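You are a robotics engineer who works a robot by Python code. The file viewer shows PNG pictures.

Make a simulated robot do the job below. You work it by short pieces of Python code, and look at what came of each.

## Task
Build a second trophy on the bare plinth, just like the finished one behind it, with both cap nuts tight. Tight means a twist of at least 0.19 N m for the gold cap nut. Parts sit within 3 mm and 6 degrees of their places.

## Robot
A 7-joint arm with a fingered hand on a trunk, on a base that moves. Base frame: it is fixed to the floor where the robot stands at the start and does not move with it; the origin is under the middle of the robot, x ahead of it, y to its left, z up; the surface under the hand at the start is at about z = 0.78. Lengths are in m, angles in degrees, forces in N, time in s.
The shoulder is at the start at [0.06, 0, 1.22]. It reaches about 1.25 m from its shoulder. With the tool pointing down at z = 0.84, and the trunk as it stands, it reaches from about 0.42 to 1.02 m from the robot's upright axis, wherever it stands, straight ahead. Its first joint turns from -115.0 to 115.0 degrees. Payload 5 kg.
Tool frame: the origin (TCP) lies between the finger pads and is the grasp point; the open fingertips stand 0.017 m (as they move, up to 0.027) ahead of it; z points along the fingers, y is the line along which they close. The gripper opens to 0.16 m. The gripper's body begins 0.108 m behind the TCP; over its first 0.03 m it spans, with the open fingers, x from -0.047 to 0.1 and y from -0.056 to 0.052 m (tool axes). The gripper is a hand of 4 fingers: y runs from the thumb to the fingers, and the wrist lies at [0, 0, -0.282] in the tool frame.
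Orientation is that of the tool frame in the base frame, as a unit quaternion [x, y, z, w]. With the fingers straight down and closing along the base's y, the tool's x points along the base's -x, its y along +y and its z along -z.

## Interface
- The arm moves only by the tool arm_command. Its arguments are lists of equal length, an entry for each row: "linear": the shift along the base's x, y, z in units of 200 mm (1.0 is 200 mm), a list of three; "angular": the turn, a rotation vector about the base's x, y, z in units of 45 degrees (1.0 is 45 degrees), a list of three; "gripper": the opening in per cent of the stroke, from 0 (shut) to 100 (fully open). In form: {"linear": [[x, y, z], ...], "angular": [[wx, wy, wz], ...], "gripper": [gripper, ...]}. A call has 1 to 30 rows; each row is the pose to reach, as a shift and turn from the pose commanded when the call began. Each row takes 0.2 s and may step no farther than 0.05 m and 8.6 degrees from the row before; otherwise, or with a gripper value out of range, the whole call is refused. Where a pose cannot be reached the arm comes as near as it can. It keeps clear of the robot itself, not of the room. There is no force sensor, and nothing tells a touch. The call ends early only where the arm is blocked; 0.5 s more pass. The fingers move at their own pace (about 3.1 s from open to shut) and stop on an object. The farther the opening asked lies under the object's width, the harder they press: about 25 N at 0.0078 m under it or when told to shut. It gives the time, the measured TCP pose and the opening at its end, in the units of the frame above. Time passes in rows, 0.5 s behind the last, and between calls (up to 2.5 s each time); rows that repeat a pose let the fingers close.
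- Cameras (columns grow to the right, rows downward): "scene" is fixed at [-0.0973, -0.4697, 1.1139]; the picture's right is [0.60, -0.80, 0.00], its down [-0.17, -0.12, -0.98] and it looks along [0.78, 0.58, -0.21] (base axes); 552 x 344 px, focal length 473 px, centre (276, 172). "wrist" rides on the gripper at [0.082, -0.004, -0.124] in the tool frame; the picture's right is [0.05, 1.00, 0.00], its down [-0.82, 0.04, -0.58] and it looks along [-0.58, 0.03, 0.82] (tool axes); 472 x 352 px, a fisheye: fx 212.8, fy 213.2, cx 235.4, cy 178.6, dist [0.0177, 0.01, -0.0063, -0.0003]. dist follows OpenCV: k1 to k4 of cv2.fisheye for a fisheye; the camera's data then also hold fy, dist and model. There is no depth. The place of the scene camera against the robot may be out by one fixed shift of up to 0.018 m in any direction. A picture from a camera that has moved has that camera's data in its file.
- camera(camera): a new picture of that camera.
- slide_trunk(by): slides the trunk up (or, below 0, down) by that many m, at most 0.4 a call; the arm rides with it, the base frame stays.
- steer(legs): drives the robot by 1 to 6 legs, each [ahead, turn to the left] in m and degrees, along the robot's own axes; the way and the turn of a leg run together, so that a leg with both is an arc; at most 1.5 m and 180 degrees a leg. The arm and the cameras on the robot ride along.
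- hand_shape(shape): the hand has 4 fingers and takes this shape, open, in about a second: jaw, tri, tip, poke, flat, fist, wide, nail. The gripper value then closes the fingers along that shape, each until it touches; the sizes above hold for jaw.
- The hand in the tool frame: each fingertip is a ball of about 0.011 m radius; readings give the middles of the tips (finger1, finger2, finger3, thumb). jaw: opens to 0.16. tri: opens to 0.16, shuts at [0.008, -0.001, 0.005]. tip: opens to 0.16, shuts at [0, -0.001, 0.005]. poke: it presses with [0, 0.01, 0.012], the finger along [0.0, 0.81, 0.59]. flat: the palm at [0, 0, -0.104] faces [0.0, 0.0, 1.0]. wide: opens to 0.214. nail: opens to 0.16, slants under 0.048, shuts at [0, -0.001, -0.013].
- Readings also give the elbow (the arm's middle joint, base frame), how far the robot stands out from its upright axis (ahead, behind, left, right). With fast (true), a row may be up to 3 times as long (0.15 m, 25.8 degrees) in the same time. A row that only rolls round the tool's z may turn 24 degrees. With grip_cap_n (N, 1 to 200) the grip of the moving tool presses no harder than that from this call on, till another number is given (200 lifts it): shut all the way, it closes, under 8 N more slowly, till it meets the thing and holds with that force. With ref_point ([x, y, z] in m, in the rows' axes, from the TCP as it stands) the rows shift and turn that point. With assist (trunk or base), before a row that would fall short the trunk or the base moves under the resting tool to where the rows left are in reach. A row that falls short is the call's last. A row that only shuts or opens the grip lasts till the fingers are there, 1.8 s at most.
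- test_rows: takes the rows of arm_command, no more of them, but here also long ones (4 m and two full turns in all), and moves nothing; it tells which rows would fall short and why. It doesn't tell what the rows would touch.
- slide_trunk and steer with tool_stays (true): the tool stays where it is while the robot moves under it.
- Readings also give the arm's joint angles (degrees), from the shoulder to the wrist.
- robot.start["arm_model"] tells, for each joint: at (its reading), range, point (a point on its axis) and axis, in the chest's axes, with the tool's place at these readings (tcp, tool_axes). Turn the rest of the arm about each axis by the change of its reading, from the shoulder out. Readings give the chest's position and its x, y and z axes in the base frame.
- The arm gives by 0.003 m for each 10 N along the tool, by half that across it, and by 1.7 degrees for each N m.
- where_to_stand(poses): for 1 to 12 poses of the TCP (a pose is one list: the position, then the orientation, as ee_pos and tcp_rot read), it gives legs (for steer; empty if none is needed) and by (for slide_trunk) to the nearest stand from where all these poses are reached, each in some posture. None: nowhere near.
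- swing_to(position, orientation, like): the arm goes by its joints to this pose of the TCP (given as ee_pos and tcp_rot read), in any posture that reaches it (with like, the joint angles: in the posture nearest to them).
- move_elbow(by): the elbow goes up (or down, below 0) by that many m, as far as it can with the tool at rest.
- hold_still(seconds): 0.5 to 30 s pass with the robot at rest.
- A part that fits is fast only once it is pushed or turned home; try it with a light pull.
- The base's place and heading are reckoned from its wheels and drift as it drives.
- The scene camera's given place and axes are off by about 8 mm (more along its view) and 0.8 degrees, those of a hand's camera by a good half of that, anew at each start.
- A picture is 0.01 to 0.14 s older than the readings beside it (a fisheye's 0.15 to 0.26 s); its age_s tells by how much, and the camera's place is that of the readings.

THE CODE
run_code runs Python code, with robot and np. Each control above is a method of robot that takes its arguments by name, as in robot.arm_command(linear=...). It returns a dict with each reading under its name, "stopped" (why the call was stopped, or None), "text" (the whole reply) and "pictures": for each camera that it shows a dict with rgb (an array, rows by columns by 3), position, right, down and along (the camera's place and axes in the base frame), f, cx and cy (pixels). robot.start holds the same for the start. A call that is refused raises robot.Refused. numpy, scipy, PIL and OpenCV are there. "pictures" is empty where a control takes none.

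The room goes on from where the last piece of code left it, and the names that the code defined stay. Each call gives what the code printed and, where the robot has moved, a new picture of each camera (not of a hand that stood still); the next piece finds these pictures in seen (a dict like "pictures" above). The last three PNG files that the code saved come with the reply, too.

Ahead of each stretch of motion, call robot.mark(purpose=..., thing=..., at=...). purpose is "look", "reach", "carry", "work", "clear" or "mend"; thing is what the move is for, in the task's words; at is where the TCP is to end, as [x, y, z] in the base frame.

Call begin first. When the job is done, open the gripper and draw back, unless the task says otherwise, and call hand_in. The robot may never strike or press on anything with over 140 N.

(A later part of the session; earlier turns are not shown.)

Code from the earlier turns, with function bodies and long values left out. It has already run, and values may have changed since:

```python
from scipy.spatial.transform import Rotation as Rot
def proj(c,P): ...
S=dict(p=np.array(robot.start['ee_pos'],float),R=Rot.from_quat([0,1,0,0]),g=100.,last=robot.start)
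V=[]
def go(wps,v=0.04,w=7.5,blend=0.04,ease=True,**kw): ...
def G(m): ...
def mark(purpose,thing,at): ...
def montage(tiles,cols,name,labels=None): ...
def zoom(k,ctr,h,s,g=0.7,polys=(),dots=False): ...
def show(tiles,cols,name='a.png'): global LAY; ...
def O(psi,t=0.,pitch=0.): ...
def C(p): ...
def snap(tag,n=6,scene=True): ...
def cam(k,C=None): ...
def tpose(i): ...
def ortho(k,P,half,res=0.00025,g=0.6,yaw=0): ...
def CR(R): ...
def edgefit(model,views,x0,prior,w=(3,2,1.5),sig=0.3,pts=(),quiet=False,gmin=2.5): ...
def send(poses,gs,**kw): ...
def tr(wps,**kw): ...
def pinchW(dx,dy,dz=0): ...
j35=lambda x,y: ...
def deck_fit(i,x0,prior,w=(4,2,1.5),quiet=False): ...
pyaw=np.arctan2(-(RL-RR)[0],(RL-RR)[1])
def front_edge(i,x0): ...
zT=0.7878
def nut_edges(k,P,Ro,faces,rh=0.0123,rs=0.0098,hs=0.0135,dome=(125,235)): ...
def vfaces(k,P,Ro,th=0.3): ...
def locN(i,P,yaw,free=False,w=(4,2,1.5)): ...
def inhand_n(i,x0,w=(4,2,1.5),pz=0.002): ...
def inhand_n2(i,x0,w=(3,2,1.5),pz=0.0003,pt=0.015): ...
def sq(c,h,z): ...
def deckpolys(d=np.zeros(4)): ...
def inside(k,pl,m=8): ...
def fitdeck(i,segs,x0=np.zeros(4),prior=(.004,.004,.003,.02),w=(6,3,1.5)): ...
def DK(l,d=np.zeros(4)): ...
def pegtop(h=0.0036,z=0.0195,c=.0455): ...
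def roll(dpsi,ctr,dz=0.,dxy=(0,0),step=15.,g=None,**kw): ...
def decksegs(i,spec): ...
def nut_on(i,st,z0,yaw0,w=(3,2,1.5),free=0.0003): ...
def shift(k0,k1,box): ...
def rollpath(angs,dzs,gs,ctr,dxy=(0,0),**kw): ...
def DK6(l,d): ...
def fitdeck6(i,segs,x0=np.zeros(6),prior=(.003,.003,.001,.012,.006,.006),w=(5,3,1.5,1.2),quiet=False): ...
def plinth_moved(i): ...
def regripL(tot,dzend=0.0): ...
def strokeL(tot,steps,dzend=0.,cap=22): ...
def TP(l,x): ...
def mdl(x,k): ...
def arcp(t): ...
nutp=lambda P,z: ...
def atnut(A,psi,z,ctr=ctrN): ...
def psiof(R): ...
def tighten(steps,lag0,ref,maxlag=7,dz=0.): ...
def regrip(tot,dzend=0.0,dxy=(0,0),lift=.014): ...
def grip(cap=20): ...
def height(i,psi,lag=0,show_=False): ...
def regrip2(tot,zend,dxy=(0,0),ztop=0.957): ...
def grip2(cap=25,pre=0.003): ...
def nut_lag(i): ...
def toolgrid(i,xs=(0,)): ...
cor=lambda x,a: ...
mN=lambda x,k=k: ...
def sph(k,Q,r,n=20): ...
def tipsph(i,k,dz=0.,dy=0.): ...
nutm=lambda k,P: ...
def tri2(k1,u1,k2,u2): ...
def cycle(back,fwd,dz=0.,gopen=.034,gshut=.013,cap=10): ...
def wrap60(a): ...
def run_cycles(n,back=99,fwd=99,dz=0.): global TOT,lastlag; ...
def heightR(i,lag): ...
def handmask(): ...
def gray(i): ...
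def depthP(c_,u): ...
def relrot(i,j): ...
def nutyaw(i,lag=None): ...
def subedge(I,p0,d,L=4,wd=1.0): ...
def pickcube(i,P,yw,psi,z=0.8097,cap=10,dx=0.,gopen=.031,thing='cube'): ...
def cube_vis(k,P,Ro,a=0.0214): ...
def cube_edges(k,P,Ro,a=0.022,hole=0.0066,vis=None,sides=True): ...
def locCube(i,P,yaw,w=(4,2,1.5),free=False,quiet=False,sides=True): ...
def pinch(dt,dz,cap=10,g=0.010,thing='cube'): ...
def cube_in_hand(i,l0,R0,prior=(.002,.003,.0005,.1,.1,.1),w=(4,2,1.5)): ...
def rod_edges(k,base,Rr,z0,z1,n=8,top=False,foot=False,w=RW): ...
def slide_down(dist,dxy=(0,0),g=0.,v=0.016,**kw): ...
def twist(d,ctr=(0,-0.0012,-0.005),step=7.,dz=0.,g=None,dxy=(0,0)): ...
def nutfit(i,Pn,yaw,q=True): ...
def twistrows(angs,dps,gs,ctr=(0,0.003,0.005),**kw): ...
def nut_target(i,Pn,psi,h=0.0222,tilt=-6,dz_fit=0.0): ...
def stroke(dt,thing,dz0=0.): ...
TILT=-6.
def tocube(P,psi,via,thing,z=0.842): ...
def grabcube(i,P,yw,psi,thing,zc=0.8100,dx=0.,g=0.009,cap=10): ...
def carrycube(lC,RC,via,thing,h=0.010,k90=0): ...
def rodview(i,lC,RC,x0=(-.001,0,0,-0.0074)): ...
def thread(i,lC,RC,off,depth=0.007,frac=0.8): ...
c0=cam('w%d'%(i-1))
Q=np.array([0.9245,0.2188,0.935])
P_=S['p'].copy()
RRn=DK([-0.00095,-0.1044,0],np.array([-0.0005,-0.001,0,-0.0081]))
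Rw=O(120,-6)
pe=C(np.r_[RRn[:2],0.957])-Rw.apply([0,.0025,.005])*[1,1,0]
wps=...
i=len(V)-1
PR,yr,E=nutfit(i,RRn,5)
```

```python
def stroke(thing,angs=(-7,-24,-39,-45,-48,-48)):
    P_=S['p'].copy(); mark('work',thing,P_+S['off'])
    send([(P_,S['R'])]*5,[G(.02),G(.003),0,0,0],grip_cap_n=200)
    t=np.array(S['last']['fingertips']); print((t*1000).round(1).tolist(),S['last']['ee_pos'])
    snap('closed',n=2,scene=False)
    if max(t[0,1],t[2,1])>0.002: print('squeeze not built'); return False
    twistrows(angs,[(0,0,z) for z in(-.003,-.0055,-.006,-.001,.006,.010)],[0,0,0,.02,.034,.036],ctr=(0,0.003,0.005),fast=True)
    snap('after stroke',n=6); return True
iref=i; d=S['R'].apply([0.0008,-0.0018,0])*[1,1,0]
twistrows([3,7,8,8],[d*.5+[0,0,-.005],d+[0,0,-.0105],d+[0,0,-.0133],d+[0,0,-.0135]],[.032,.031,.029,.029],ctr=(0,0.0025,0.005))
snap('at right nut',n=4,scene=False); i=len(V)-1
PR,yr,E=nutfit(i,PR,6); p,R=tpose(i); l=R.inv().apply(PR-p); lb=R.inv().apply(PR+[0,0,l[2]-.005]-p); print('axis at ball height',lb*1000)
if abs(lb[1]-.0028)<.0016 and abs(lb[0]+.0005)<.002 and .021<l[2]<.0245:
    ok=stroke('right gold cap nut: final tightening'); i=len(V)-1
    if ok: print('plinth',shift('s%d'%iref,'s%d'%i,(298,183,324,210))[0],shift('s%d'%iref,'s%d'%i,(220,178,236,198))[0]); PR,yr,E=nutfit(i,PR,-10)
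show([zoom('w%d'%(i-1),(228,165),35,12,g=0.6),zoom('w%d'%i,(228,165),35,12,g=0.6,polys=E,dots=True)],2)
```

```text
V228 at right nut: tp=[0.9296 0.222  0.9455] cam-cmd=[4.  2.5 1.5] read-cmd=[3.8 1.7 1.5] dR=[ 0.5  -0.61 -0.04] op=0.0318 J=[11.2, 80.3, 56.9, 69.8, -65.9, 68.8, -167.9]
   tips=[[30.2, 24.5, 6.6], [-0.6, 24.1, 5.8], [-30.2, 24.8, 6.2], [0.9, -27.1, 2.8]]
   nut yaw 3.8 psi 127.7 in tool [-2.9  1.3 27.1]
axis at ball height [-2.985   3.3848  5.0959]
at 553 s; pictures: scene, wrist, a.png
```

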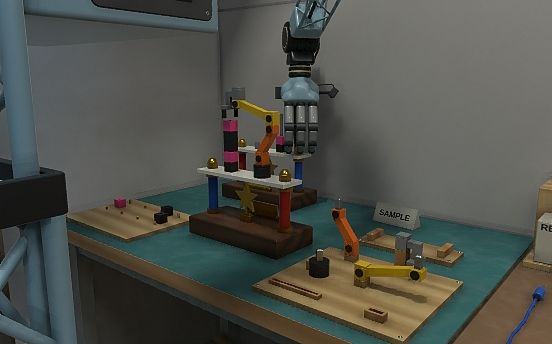

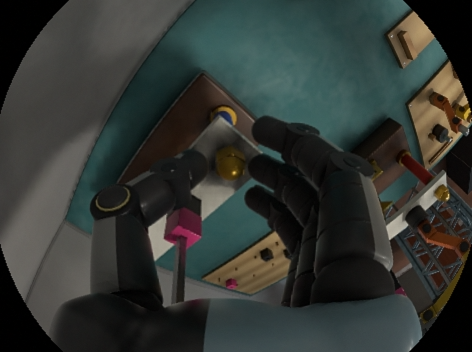

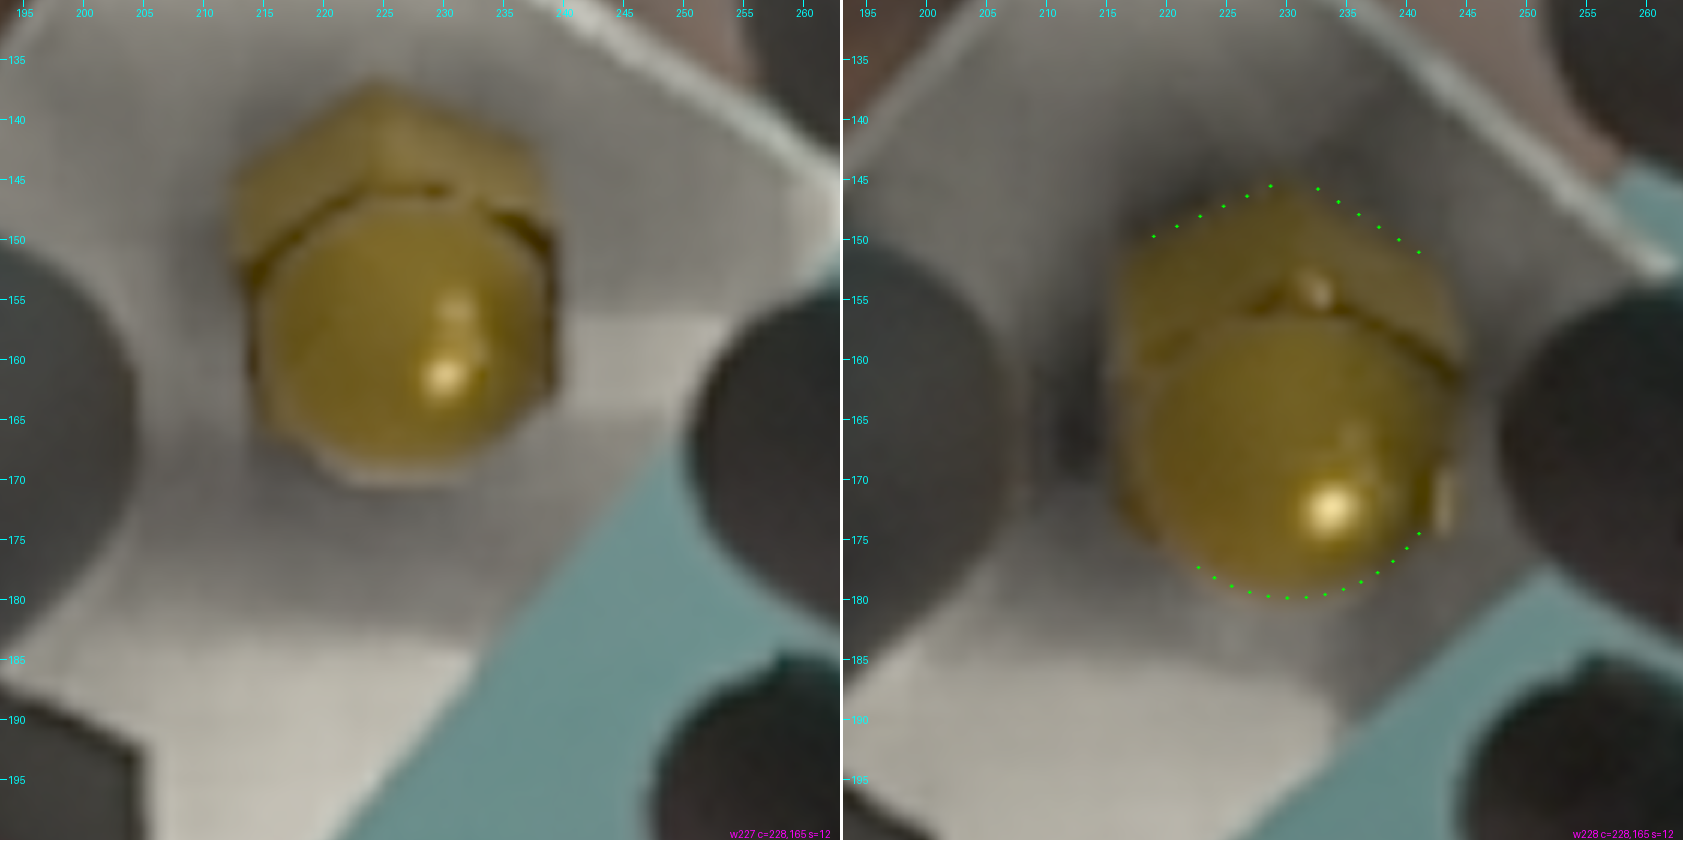

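```python
def stroke(thing,angs=(-7,-24,-39,-45,-48,-48),d=(0,0,0)):
    P_=S['p']+d; mark('work',thing,P_+S['off'])
    send([(P_,S['R'])]*5,[G(.02),G(.003),0,0,0],grip_cap_n=200)
    t=np.array(S['last']['fingertips']); print((t*1000).round(1).tolist(),S['last']['ee_pos'])
    snap('closed',n=2,scene=False)
    if max(t[0,1],t[2,1])>0.002: print('squeeze not built'); return False
    twistrows(angs,[(0,0,z) for z in(-.003,-.0055,-.006,-.001,.006,.010)],[0,0,0,.02,.034,.036],ctr=(0,0.003,0.005),fast=True)
    snap('after stroke',n=6); return True
ok=stroke('right gold cap nut: final tightening',d=S['R'].apply([-0.0004,0.0003,0])*[1,1,0]+[0,0,-.0011]); i=len(V)-1
if ok: print('plinth',shift('s%d'%iref,'s%d'%i,(298,183,324,210))[0],shift('s%d'%iref,'s%d'%i,(220,178,236,198))[0]); PR,yr,E=nutfit(i,PR,-10)
show([zoom('w%d'%(i-1),(228,165),35,12,g=0.6),zoom('w%d'%i,(228,165),35,12,g=0.6,polys=E,dots=True)],2)
```

```text
[[29.4, 9.9, 6.1], [0.9, 22.4, 6.3], [-30.1, 6.1, 5.5], [-0.6, -21.8, 4.6]] [0.929, 0.2214, 0.9452]
V229 closed: tp=[0.9298 0.221  0.9445] cam-cmd=[4.7 1.3 1.6] read-cmd=[3.8 1.7 2.3] dR=[ 0.32 -0.3   0.07] op=0.0111 J=[11.1, 80.4, 56.9, 69.6, -65.8, 69.0, -168.1]
   tips=[[29.4, 9.9, 6.1], [0.9, 22.4, 6.3], [-30.1, 6.1, 5.5], [-0.6, -21.8, 4.6]]
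squeeze not built
at 555 s; pictures: scene, wrist, a.png
```

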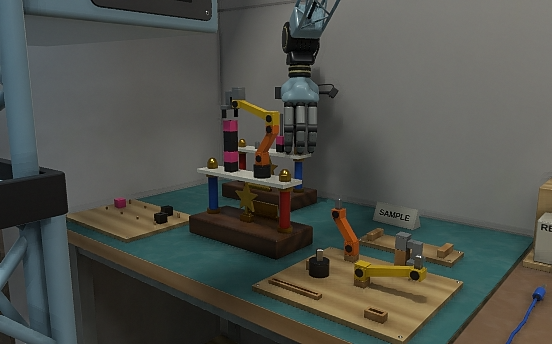

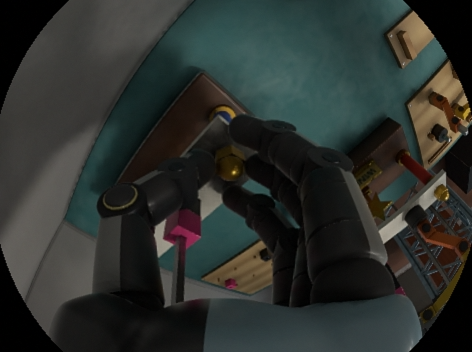

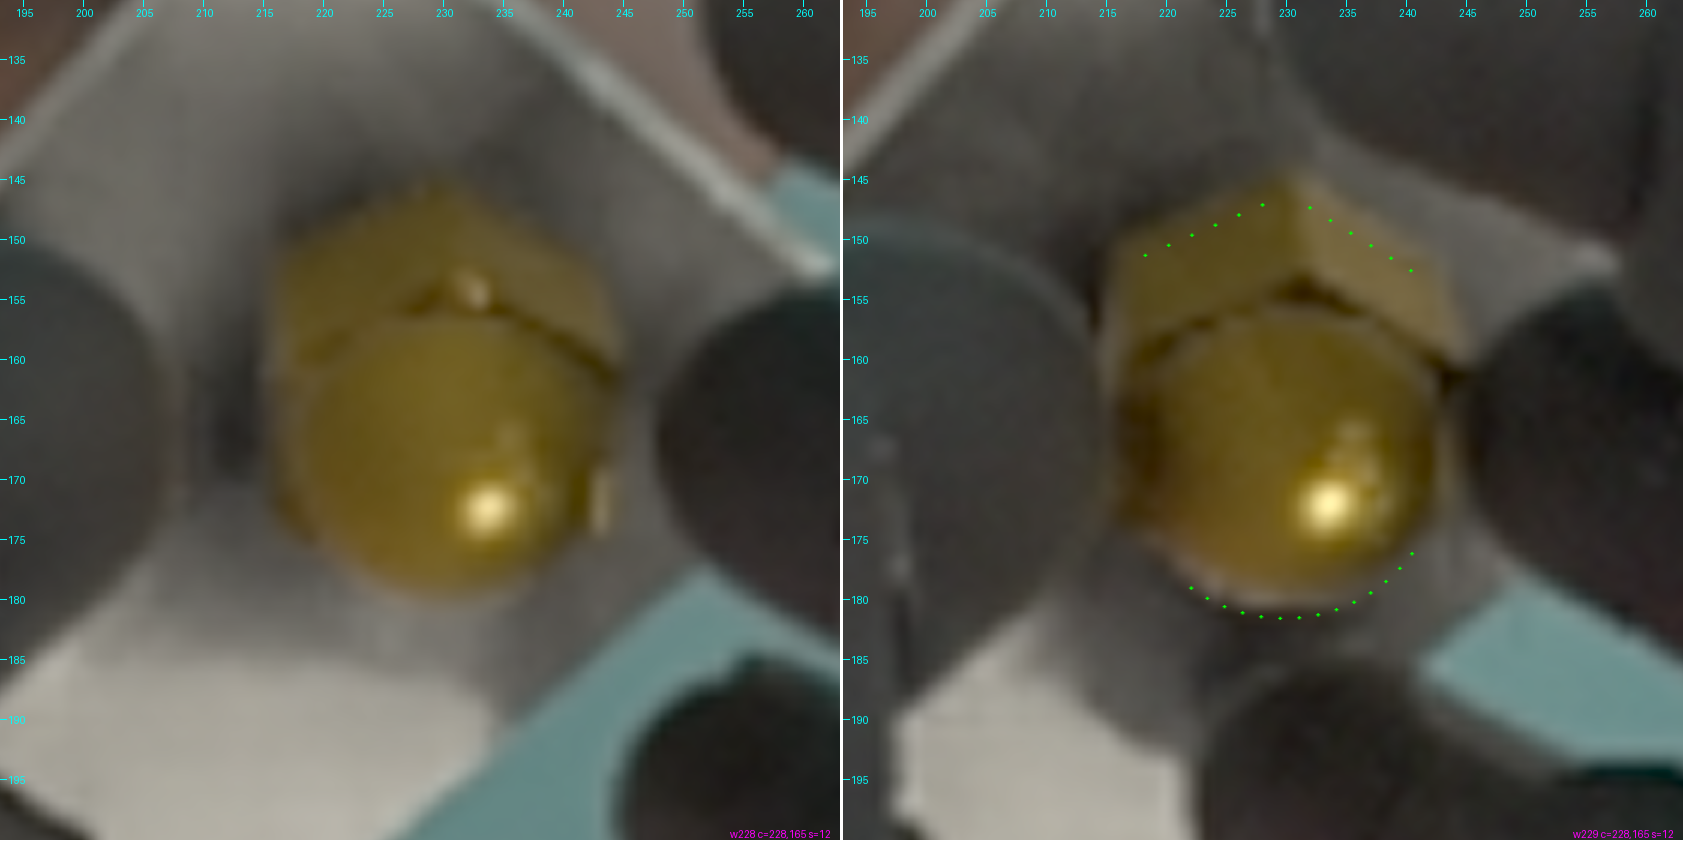

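```python
P_=S['p'].copy()
send([(P_+[0,0,z],S['R']) for z in (-.0015,-.003,-.003)],[0]*3)
snap('leaning',n=3,scene=True); i=len(V)-1
show([zoom('w%d'%(i-1),(228,165),35,12,g=0.6),zoom('w%d'%i,(228,165),35,12,g=0.6)],2)
```

```text
V230 leaning: tp=[0.9299 0.2235 0.9406] cam-cmd=[4.7 3.8 0.7] read-cmd=[6.3 4.3 1.6] dR=[ 0.37 -0.29  0.03] op=0.0075 J=[10.8, 80.7, 56.7, 69.0, -65.8, 68.9, -168.2]
   tips=[[29.4, -1.9, 1.0], [-0.3, 22.4, 6.1], [-29.8, -7.2, 1.1], [0.2, -12.6, -0.2]]
at 556 s; pictures: scene, wrist, a.png
```

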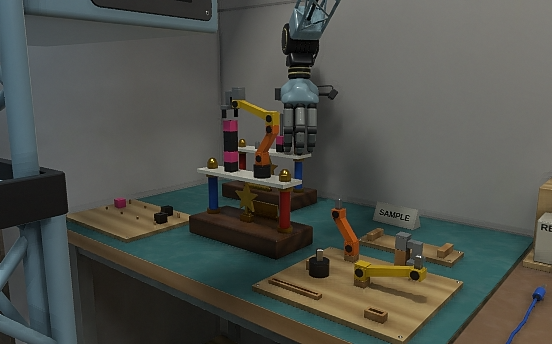

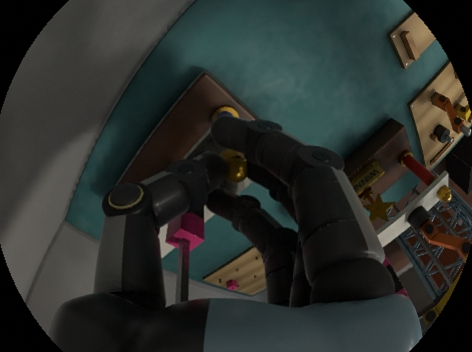

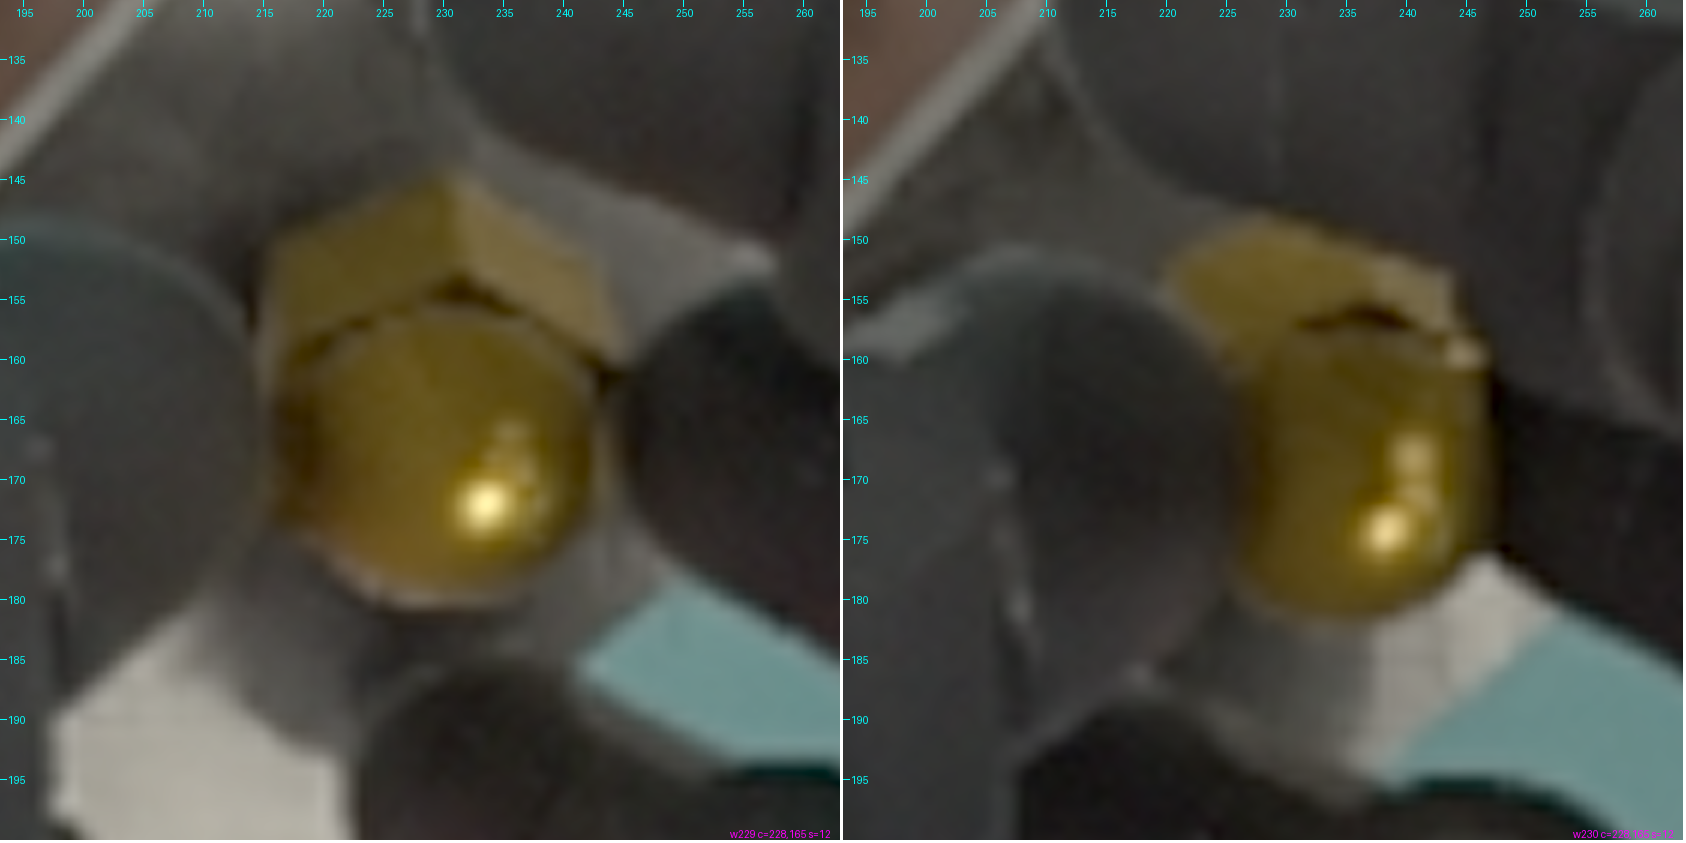

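```python
iref=i
twistrows((-7,-24,-39,-45,-48,-48),[(0,0,z) for z in(-.0015,-.003,-.0035,.002,.009,.013)],[0,0,0,.02,.034,.036],ctr=(0,0.003,0.005),fast=True)
snap('after stroke',n=6); i=len(V)-1
print('plinth',shift('s%d'%iref,'s%d'%i,(298,183,324,210))[0],shift('s%d'%iref,'s%d'%i,(220,178,236,198))[0]); PR,yr,E=nutfit(i,PR,-10)
show([zoom('w%d'%(i-1),(228,165),35,12,g=0.6),zoom('w%d'%i,(228,165),35,12,g=0.6,polys=E,dots=True)],2)
```

```text
V231 after stroke: tp=[0.929  0.218  0.9525] cam-cmd=[ 3.2  1.1 -0.4] read-cmd=[ 2.4  1.9 -0.4] dR=[-0.06 -0.27  0.18] op=0.0329 J=[12.2, 78.2, 54.2, 70.3, -58.7, 65.1, -124.5]
   tips=[[30.0, 21.0, 5.6], [-0.2, 32.7, 8.2], [-30.0, 17.8, 5.0], [0.5, -29.2, 3.1]]
plinth [-0.12  0.02] [0.14 0.1 ]
   nut yaw -4.6 psi 80.0 in tool [-1.3  1.4 29.2]
at 558 s; pictures: scene, wrist, a.png
```

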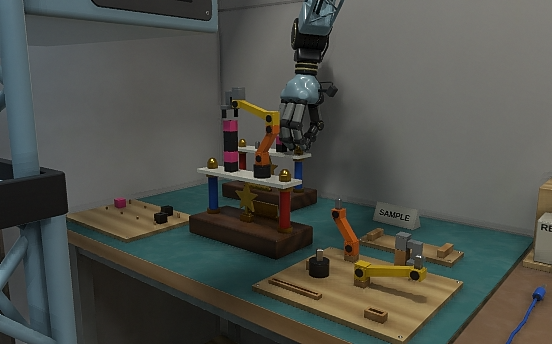

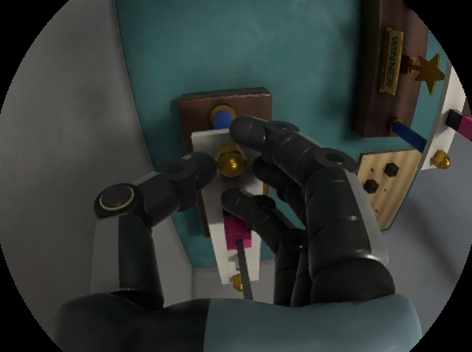

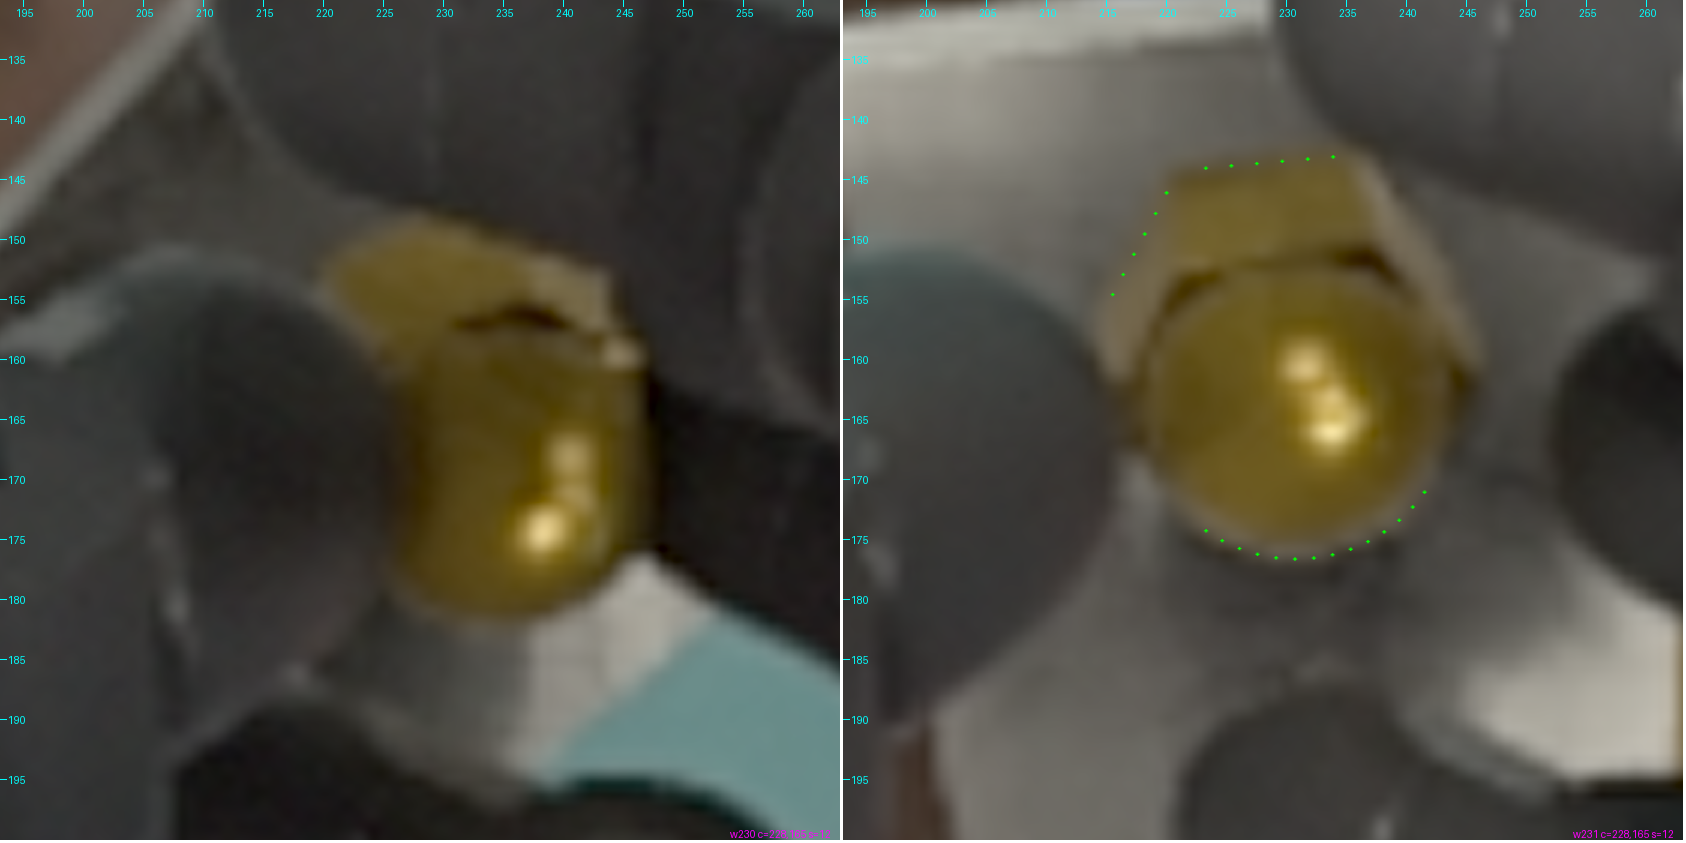

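```python
for j in (219,220): print(j,locCube(j,np.array([0.585,0.380,zT]),0,quiet=True)[:2])
for j in (192,193,196): print(j,locCube(j,np.array([0.609,0.573,zT]),-10,quiet=True)[:2]) if j==-1 else None
print(locCube(219,np.array([0.609,0.573,zT]),-10,quiet=True)[:2])
montage([ortho('w220',np.r_[0.60,0.39,zT],0.06,res=0.0002,g=0.6),ortho('w219',np.r_[0.60,0.39,zT+.0216],0.06,res=0.0002,g=0.6),ortho('w219',np.r_[0.609,0.573,zT],0.06,res=0.0002,g=0.6)],3,'a.png')
Rc=CR(O(175,-6)); pe=np.array([0.582,0.381,0.81])
print(tr([(S['p']+[0,0,.11],S['R'],None),(np.array([0.78,0.40,1.04]),CR(O(110,-6)),None),(pe+[0,0.02,.12],CR(O(170,-6)),None),(pe,Rc,None)]))
```

```text
219 (array([0.5854, 0.3793, 0.7878]), np.float64(-1.3735021766670874))
220 (array([0.5846, 0.3782, 0.7878]), np.float64(-1.543623387087245))
(array([0.6099, 0.5703, 0.7878]), np.float64(-7.423759874554406))
every row is in reach (21 rows)
at 558 s; pictures: scene, wrist, a.png
```

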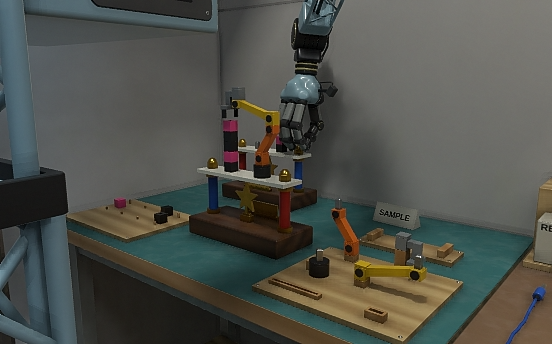

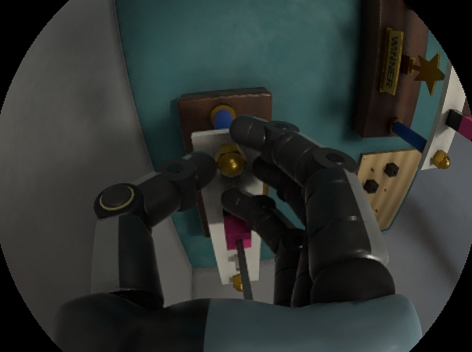

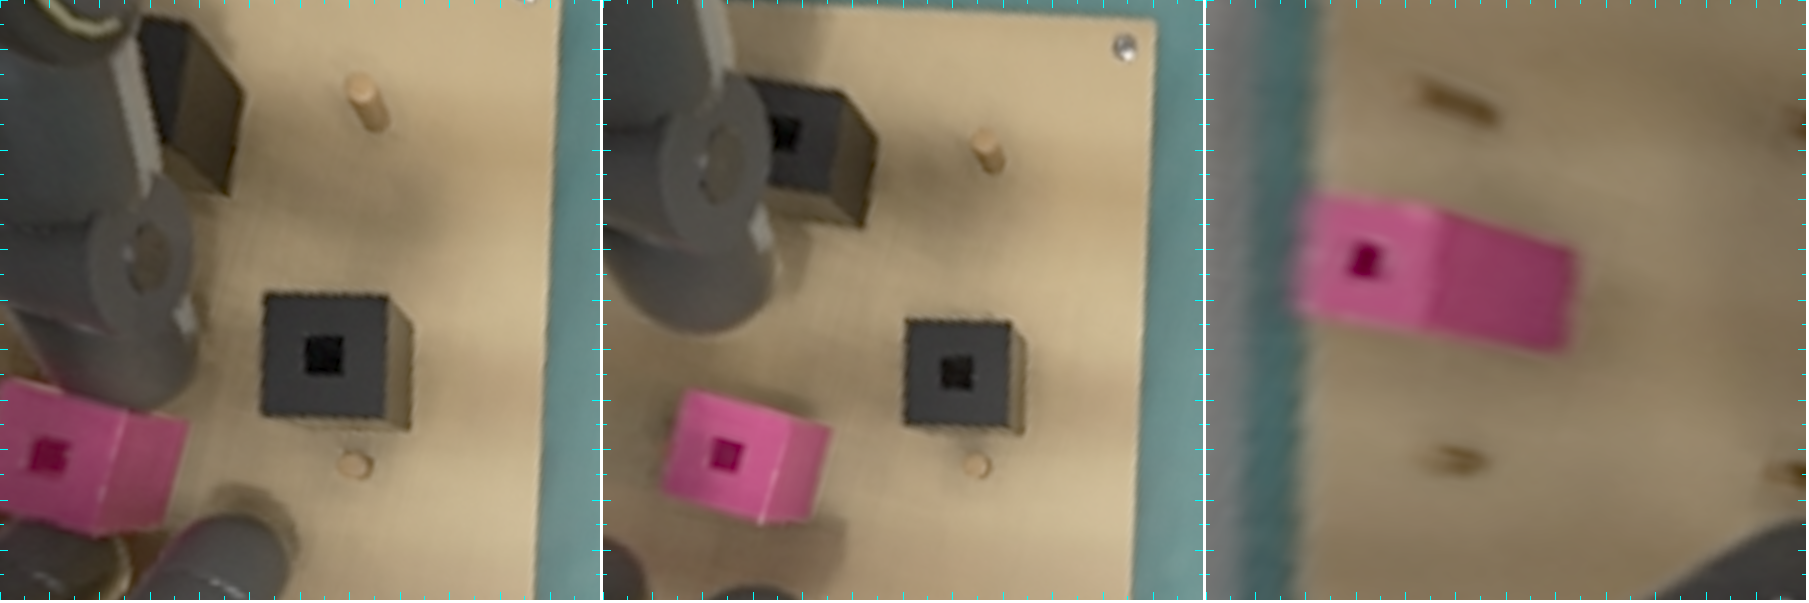

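```python
K1=np.array([0.585,0.379,zT]); p0=S['p'].copy()
S['off']=np.array([0.0045,0.0015,0.0005]); Rw=O(176,TILT); pe=C(np.r_[K1[:2],0.842])-Rw.apply([0,0.0018,0.005])*[1,1,0]; Rc=CR(Rw)
wps=[(p0+[0,-.003,.03],CR(O(83,-6)),G(.036)),(p0+[-.004,-.003,.105],CR(O(90,-6)),None),(np.array([0.80,0.39,1.06]),CR(O(122,-6)),None),(np.array([0.63,0.43,0.96]),CR(O(160,-6)),None),(pe+[0.003,0.008,.04],Rc,None),(pe+[0,0,.006],Rc,G(.034)),(pe,Rc,G(.034))]
print(tr(wps)); mark('reach','second black cube',pe+S['off']); go(wps,v=0.045,w=8,blend=0.03); snap('over cube',n=6); i=len(V)-1
P,yw,E,cd=locCube(i,K1,-1.4,free=True); print(P,yw,cd)
show([zoom('w%d'%i,P+[0,0,.011],30,10,polys=E,dots=True),zoom('w%d'%i,P+[0,0,.011],75,4)],2)
```

```text
every row is in reach (18 rows)
V232 over cube: tp=[0.5827 0.3816 0.8432] cam-cmd=[2.  1.8 1.7] read-cmd=[2.4 2.4 2.3] dR=[ 0.08 -0.08  0.36] op=0.033 J=[-2.6, 80.1, 52.0, 107.9, -89.1, 56.3, -159.9]
   tips=[[30.5, 27.5, 6.5], [0.0, 25.8, 6.6], [-29.4, 25.9, 6.3], [-0.5, -27.9, 4.4]]
edgefit rms 0.43 x [ 0.5848  0.3796 -0.025   0.0215  0.0061] sd [0.0001 0.0001 0.0081 0.0001 0.0002]
[0.5848 0.3796 0.7878] -1.4334276682090843 [0.0215 0.0061]
at 561 s; pictures: scene, wrist, a.png
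```

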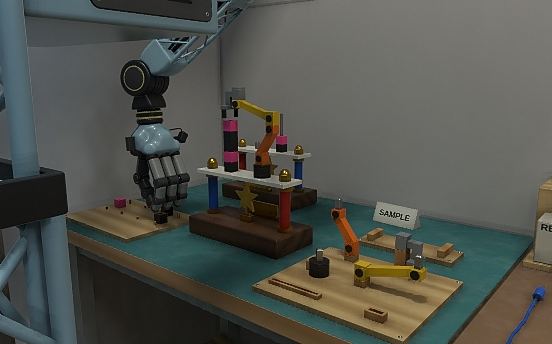

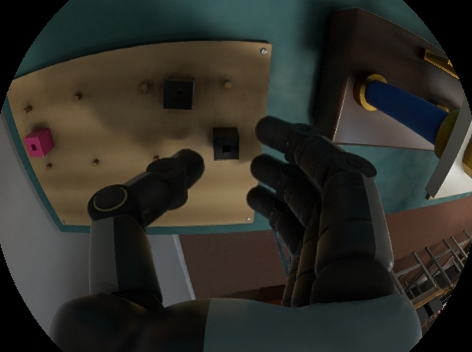

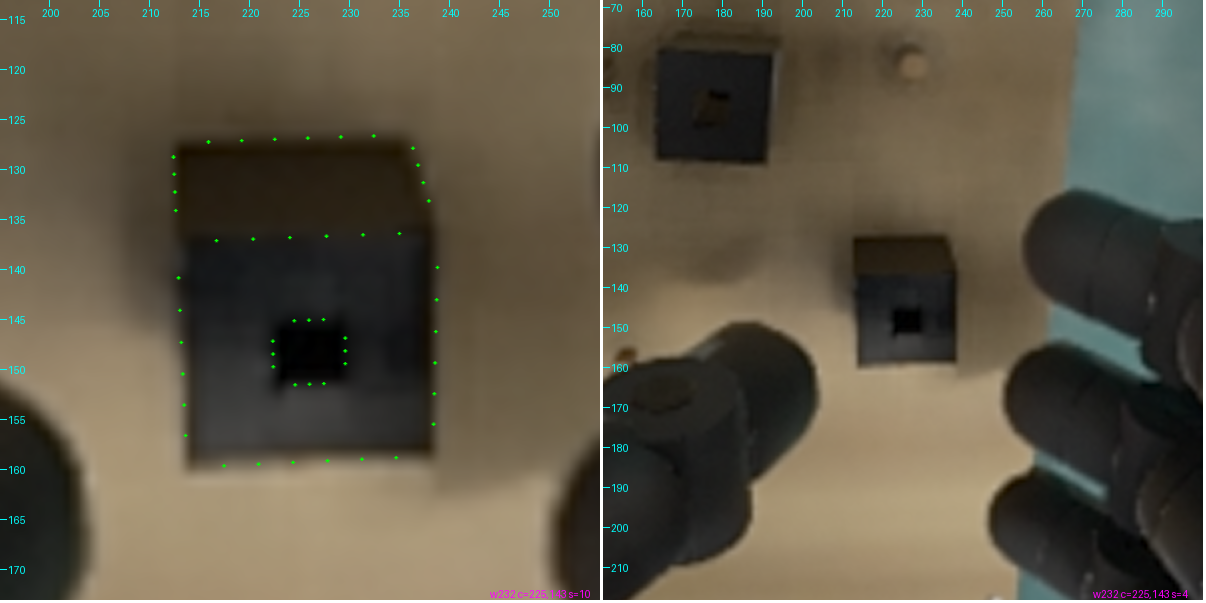

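```python
l0,R0=grabcube(i,P,yw,180+yw,'second black cube',zc=0.8090,dx=0.0005,cap=8)
```

```text
servo z 0.8087113710412205
V233 cube pinched: tp=[0.5867 0.3812 0.8101] cam-cmd=[4.4 1.3 1.1] read-cmd=[5.  2.1 3.2] dR=[0.47 0.08 0.18] op=0.0173 J=[-3.5, 83.0, 50.1, 105.6, -91.6, 55.0, -161.8]
   tips=[[29.2, 14.0, 4.8], [0.1, 20.9, 6.7], [-29.6, 15.2, 5.2], [-0.4, -21.4, 3.1]]
[0.5868 0.3794 0.7878] -0.9636135071049782 in tool [0.2 1.2 5.4]
at 564 s; pictures: scene, wrist, a.png
```

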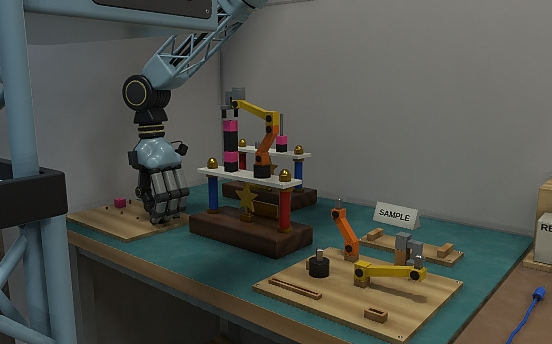

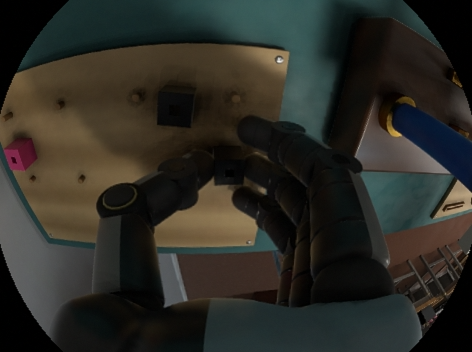

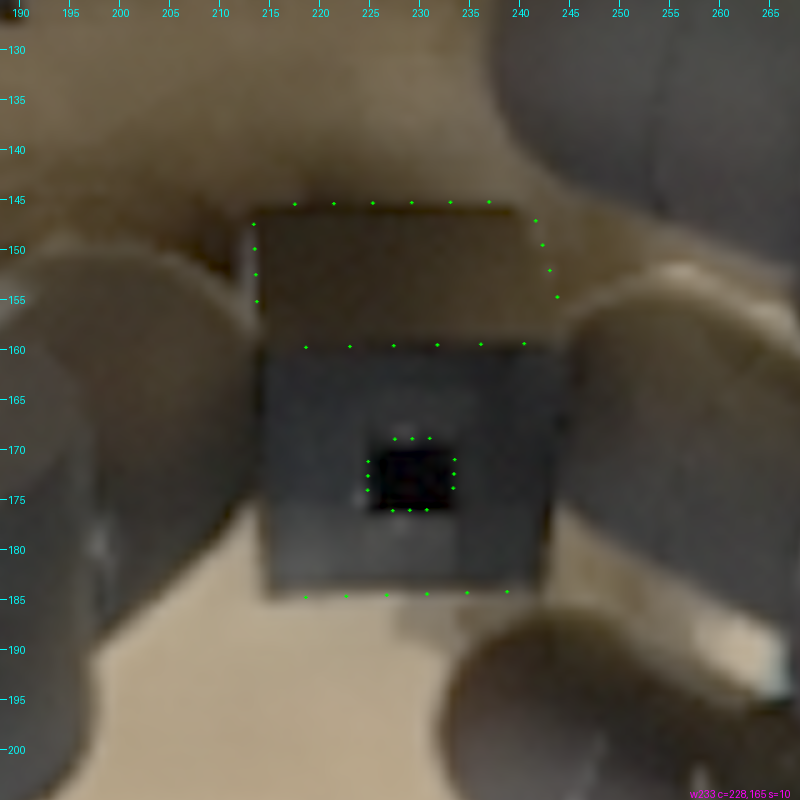

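```python
SQ=np.array([0.9275,0.2785,1.026])
carrycube(l0,R0,[(0.63,0.44,0.93),(0.80,0.41,1.06)],'second black cube',h=0.010,k90=-1)
i=len(V)-1
lC,RC,E=cube_in_hand(i,l0,R0,prior=(.002,.003,.0004,.06,.06,.06))
foot,off,E2=rodview(i,lC,RC)
show([zoom('w%d'%i,(225,100),70,6,g=0.9,polys=E2,dots=True),zoom('w%d'%i,(228,150),42,10,g=0.6,polys=E2+E,dots=True)],2)
```

```text
86.27748882277308 [0.9292 0.2786 1.0583] every row is in reach (17 rows)
V234 cube over rod: tp=[0.9306 0.2782 1.0594] cam-cmd=[4.4 1.2 1.6] read-cmd=[2.9 2.2 2.3] dR=[-0.07 -0.47  0.  ] op=0.015 J=[8.4, 73.2, 59.0, 68.0, -56.4, 72.8, -127.9]
   tips=[[29.6, 13.7, 5.0], [0.1, 20.9, 6.7], [-29.6, 12.4, 5.1], [0.1, -21.3, 4.2]]
edgefit rms 0.83 x [-0.0001 -0.0002  0.0006  0.0279 -0.0149 -0.0013] sd [0.0002 0.0001 0.0003 0.0139 0.0071 0.0114]
cube in tool [ 0.1  0.4 12.2] turn [ 1.6 -0.9 -0.1] up in tool [ 0.012  0.125 -0.992]
edgefit rms 0.60 x [ 0.0022 -0.0003  0.0023 -0.0179] sd [0.0002 0.0001 0.0006 0.0025]
foot [0.9308 0.2789 0.9241] offset mm [-1.4 -0.4  8.5] cube axis [  1.9   0.9 -93.3] deck yaw -3.7
at 568 s; pictures: scene, wrist, a.png
```

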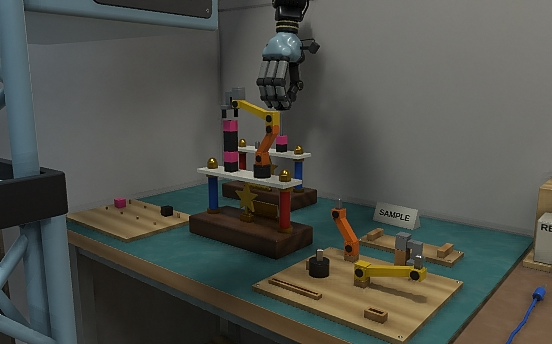

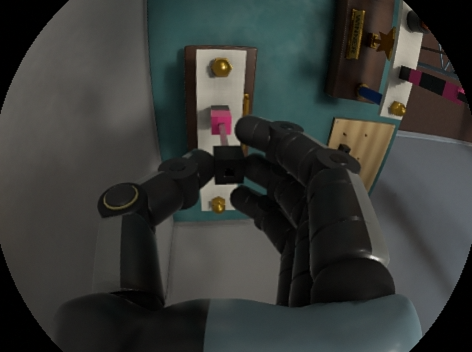

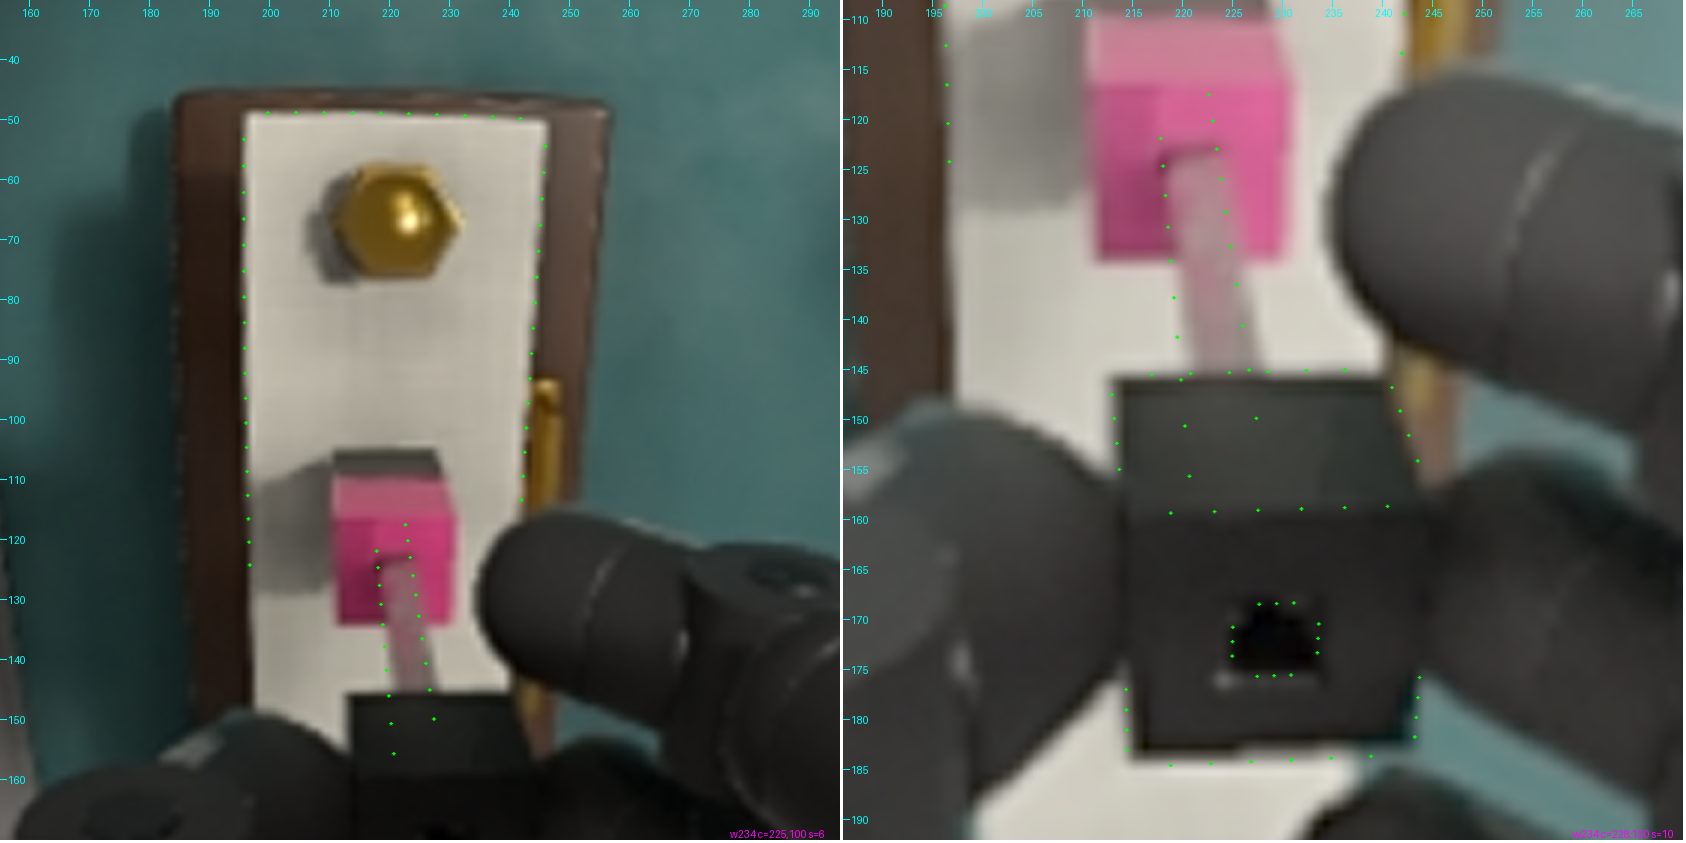

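```python
def rodtop(i,foot,ncubes,yaw):
    k='w%d'%i; Rr=Rot.from_euler('z',yaw); z0=max(0.0216*ncubes+0.018,0.064)
    m=lambda x,k=k:rod_edges(k,foot+[x[0],0,0],Rr,z0,min(z0+.024,0.090),8)
    x=edgefit(m,[k],np.zeros(1),np.array([.002]),w=(3,1.5)); return x[0],m(x)
dx,E3=rodtop(i,foot,2,pyaw-0.012); print(dx)
show([zoom('w%d'%i,(226,138),20,14,g=0.6,polys=E3,dots=True)],1,'b.png')
if -0.002<dx<-0.0007:
    lC,RC,off=thread(i,lC,RC,off-[dx*1.1,0,0])
```

```text
edgefit rms 0.88 x [-0.0009] sd [0.0001]
-0.0008812287821127078
V235 cube on tip: tp=[0.9297 0.2799 1.0413] cam-cmd=[ 2.5  2.1 -1. ] read-cmd=[ 3.2  2.2 -2.4] dR=[ 0.05 -0.43  0.03] op=0.0128 J=[7.2, 74.9, 58.2, 65.7, -56.0, 73.7, -128.9]
   tips=[[29.6, 13.7, 5.0], [-0.9, 17.8, 6.1], [-30.5, 12.3, 4.6], [0.0, -18.7, 4.3]]
edgefit rms 0.72 x [-0.0005 -0.      0.002  -0.0393  0.1034  0.0193] sd [0.0003 0.0001 0.0005 0.0146 0.0068 0.0115]
cube in tool [-0.4  0.4 14.2] turn [-2.3  5.9  1.1] up in tool [-0.093  0.086 -0.992]
edgefit rms 0.53 x [-0.0013  0.0003  0.0007 -0.015 ] sd [0.0002 0.0001 0.0006 0.0025]
foot [0.9274 0.2795 0.9225] offset mm [-0.1 -0.2 -9.9] cube axis [ -2.   -5.7 -93.6] deck yaw -3.5
at 570 s; pictures: scene, wrist, b.png, a.png
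```

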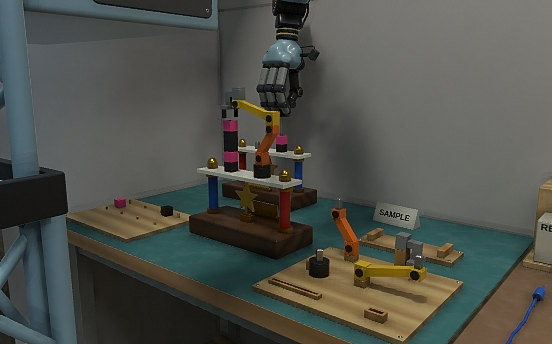

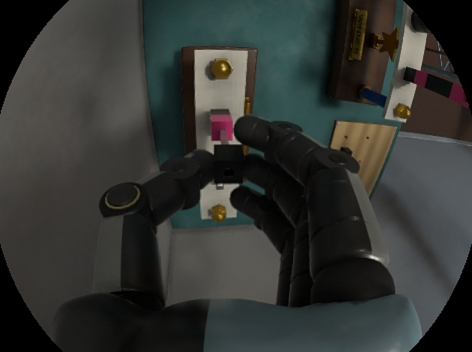

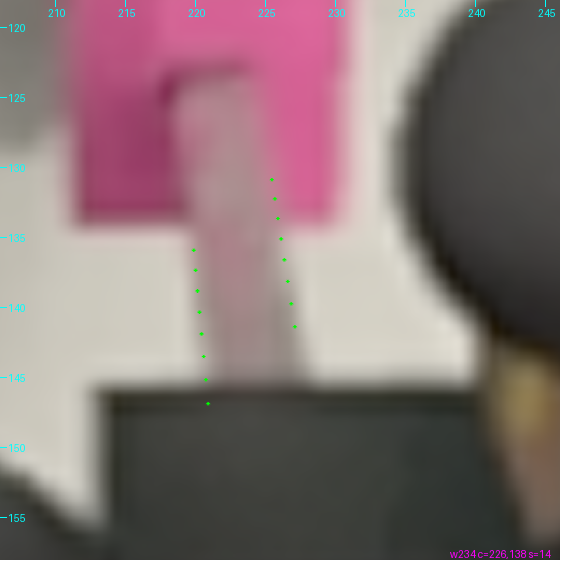

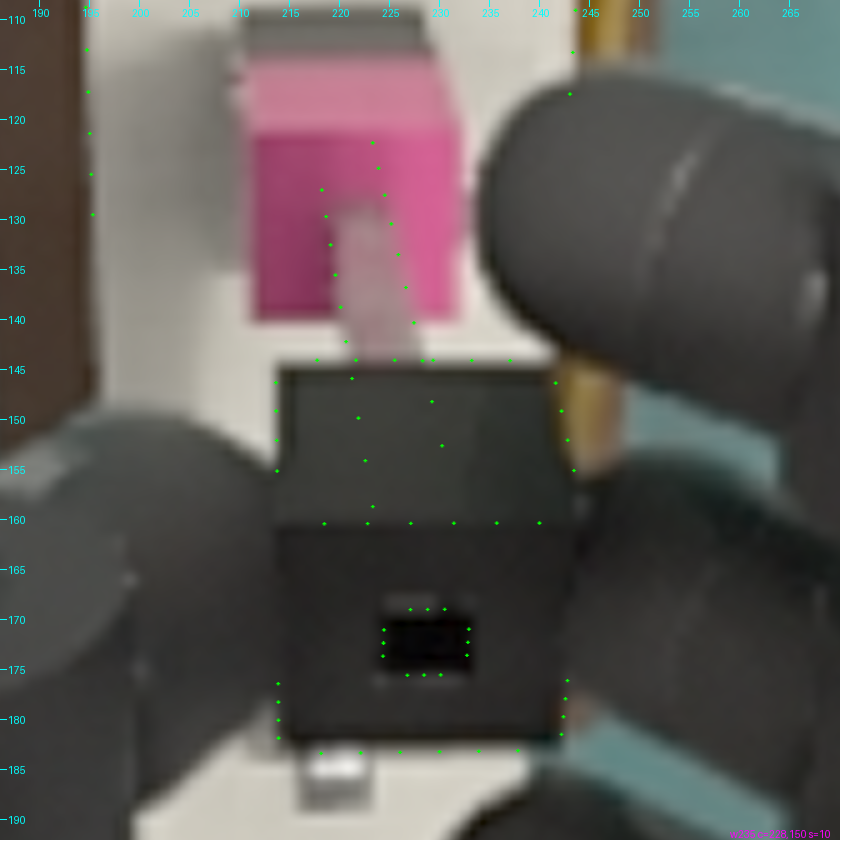

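```python
P_=S['p']+[0,-0.0014,-0.004]; send([(P_,S['R'])],[S['g']])
slide_down(0.0465,(0.0003,-0.0002),g=0.009)
snap('cube down',n=4,scene=False); i=len(V)-1
show([zoom('w%d'%i,(228,150),42,10,g=0.55)],1)
```

```text
V236 cube down: tp=[0.9318 0.2779 0.9909] cam-cmd=[ 4.2  1.8 -0.9] read-cmd=[ 3.2  1.3 -0. ] dR=[-0.   -0.46  0.07] op=0.012 J=[6.7, 78.0, 56.8, 64.8, -57.5, 71.3, -129.1]
   tips=[[30.2, 12.4, 4.6], [-0.3, 18.7, 7.4], [-30.5, 12.3, 4.6], [0.0, -18.7, 4.3]]
at 572 s; pictures: scene, wrist, a.png
```

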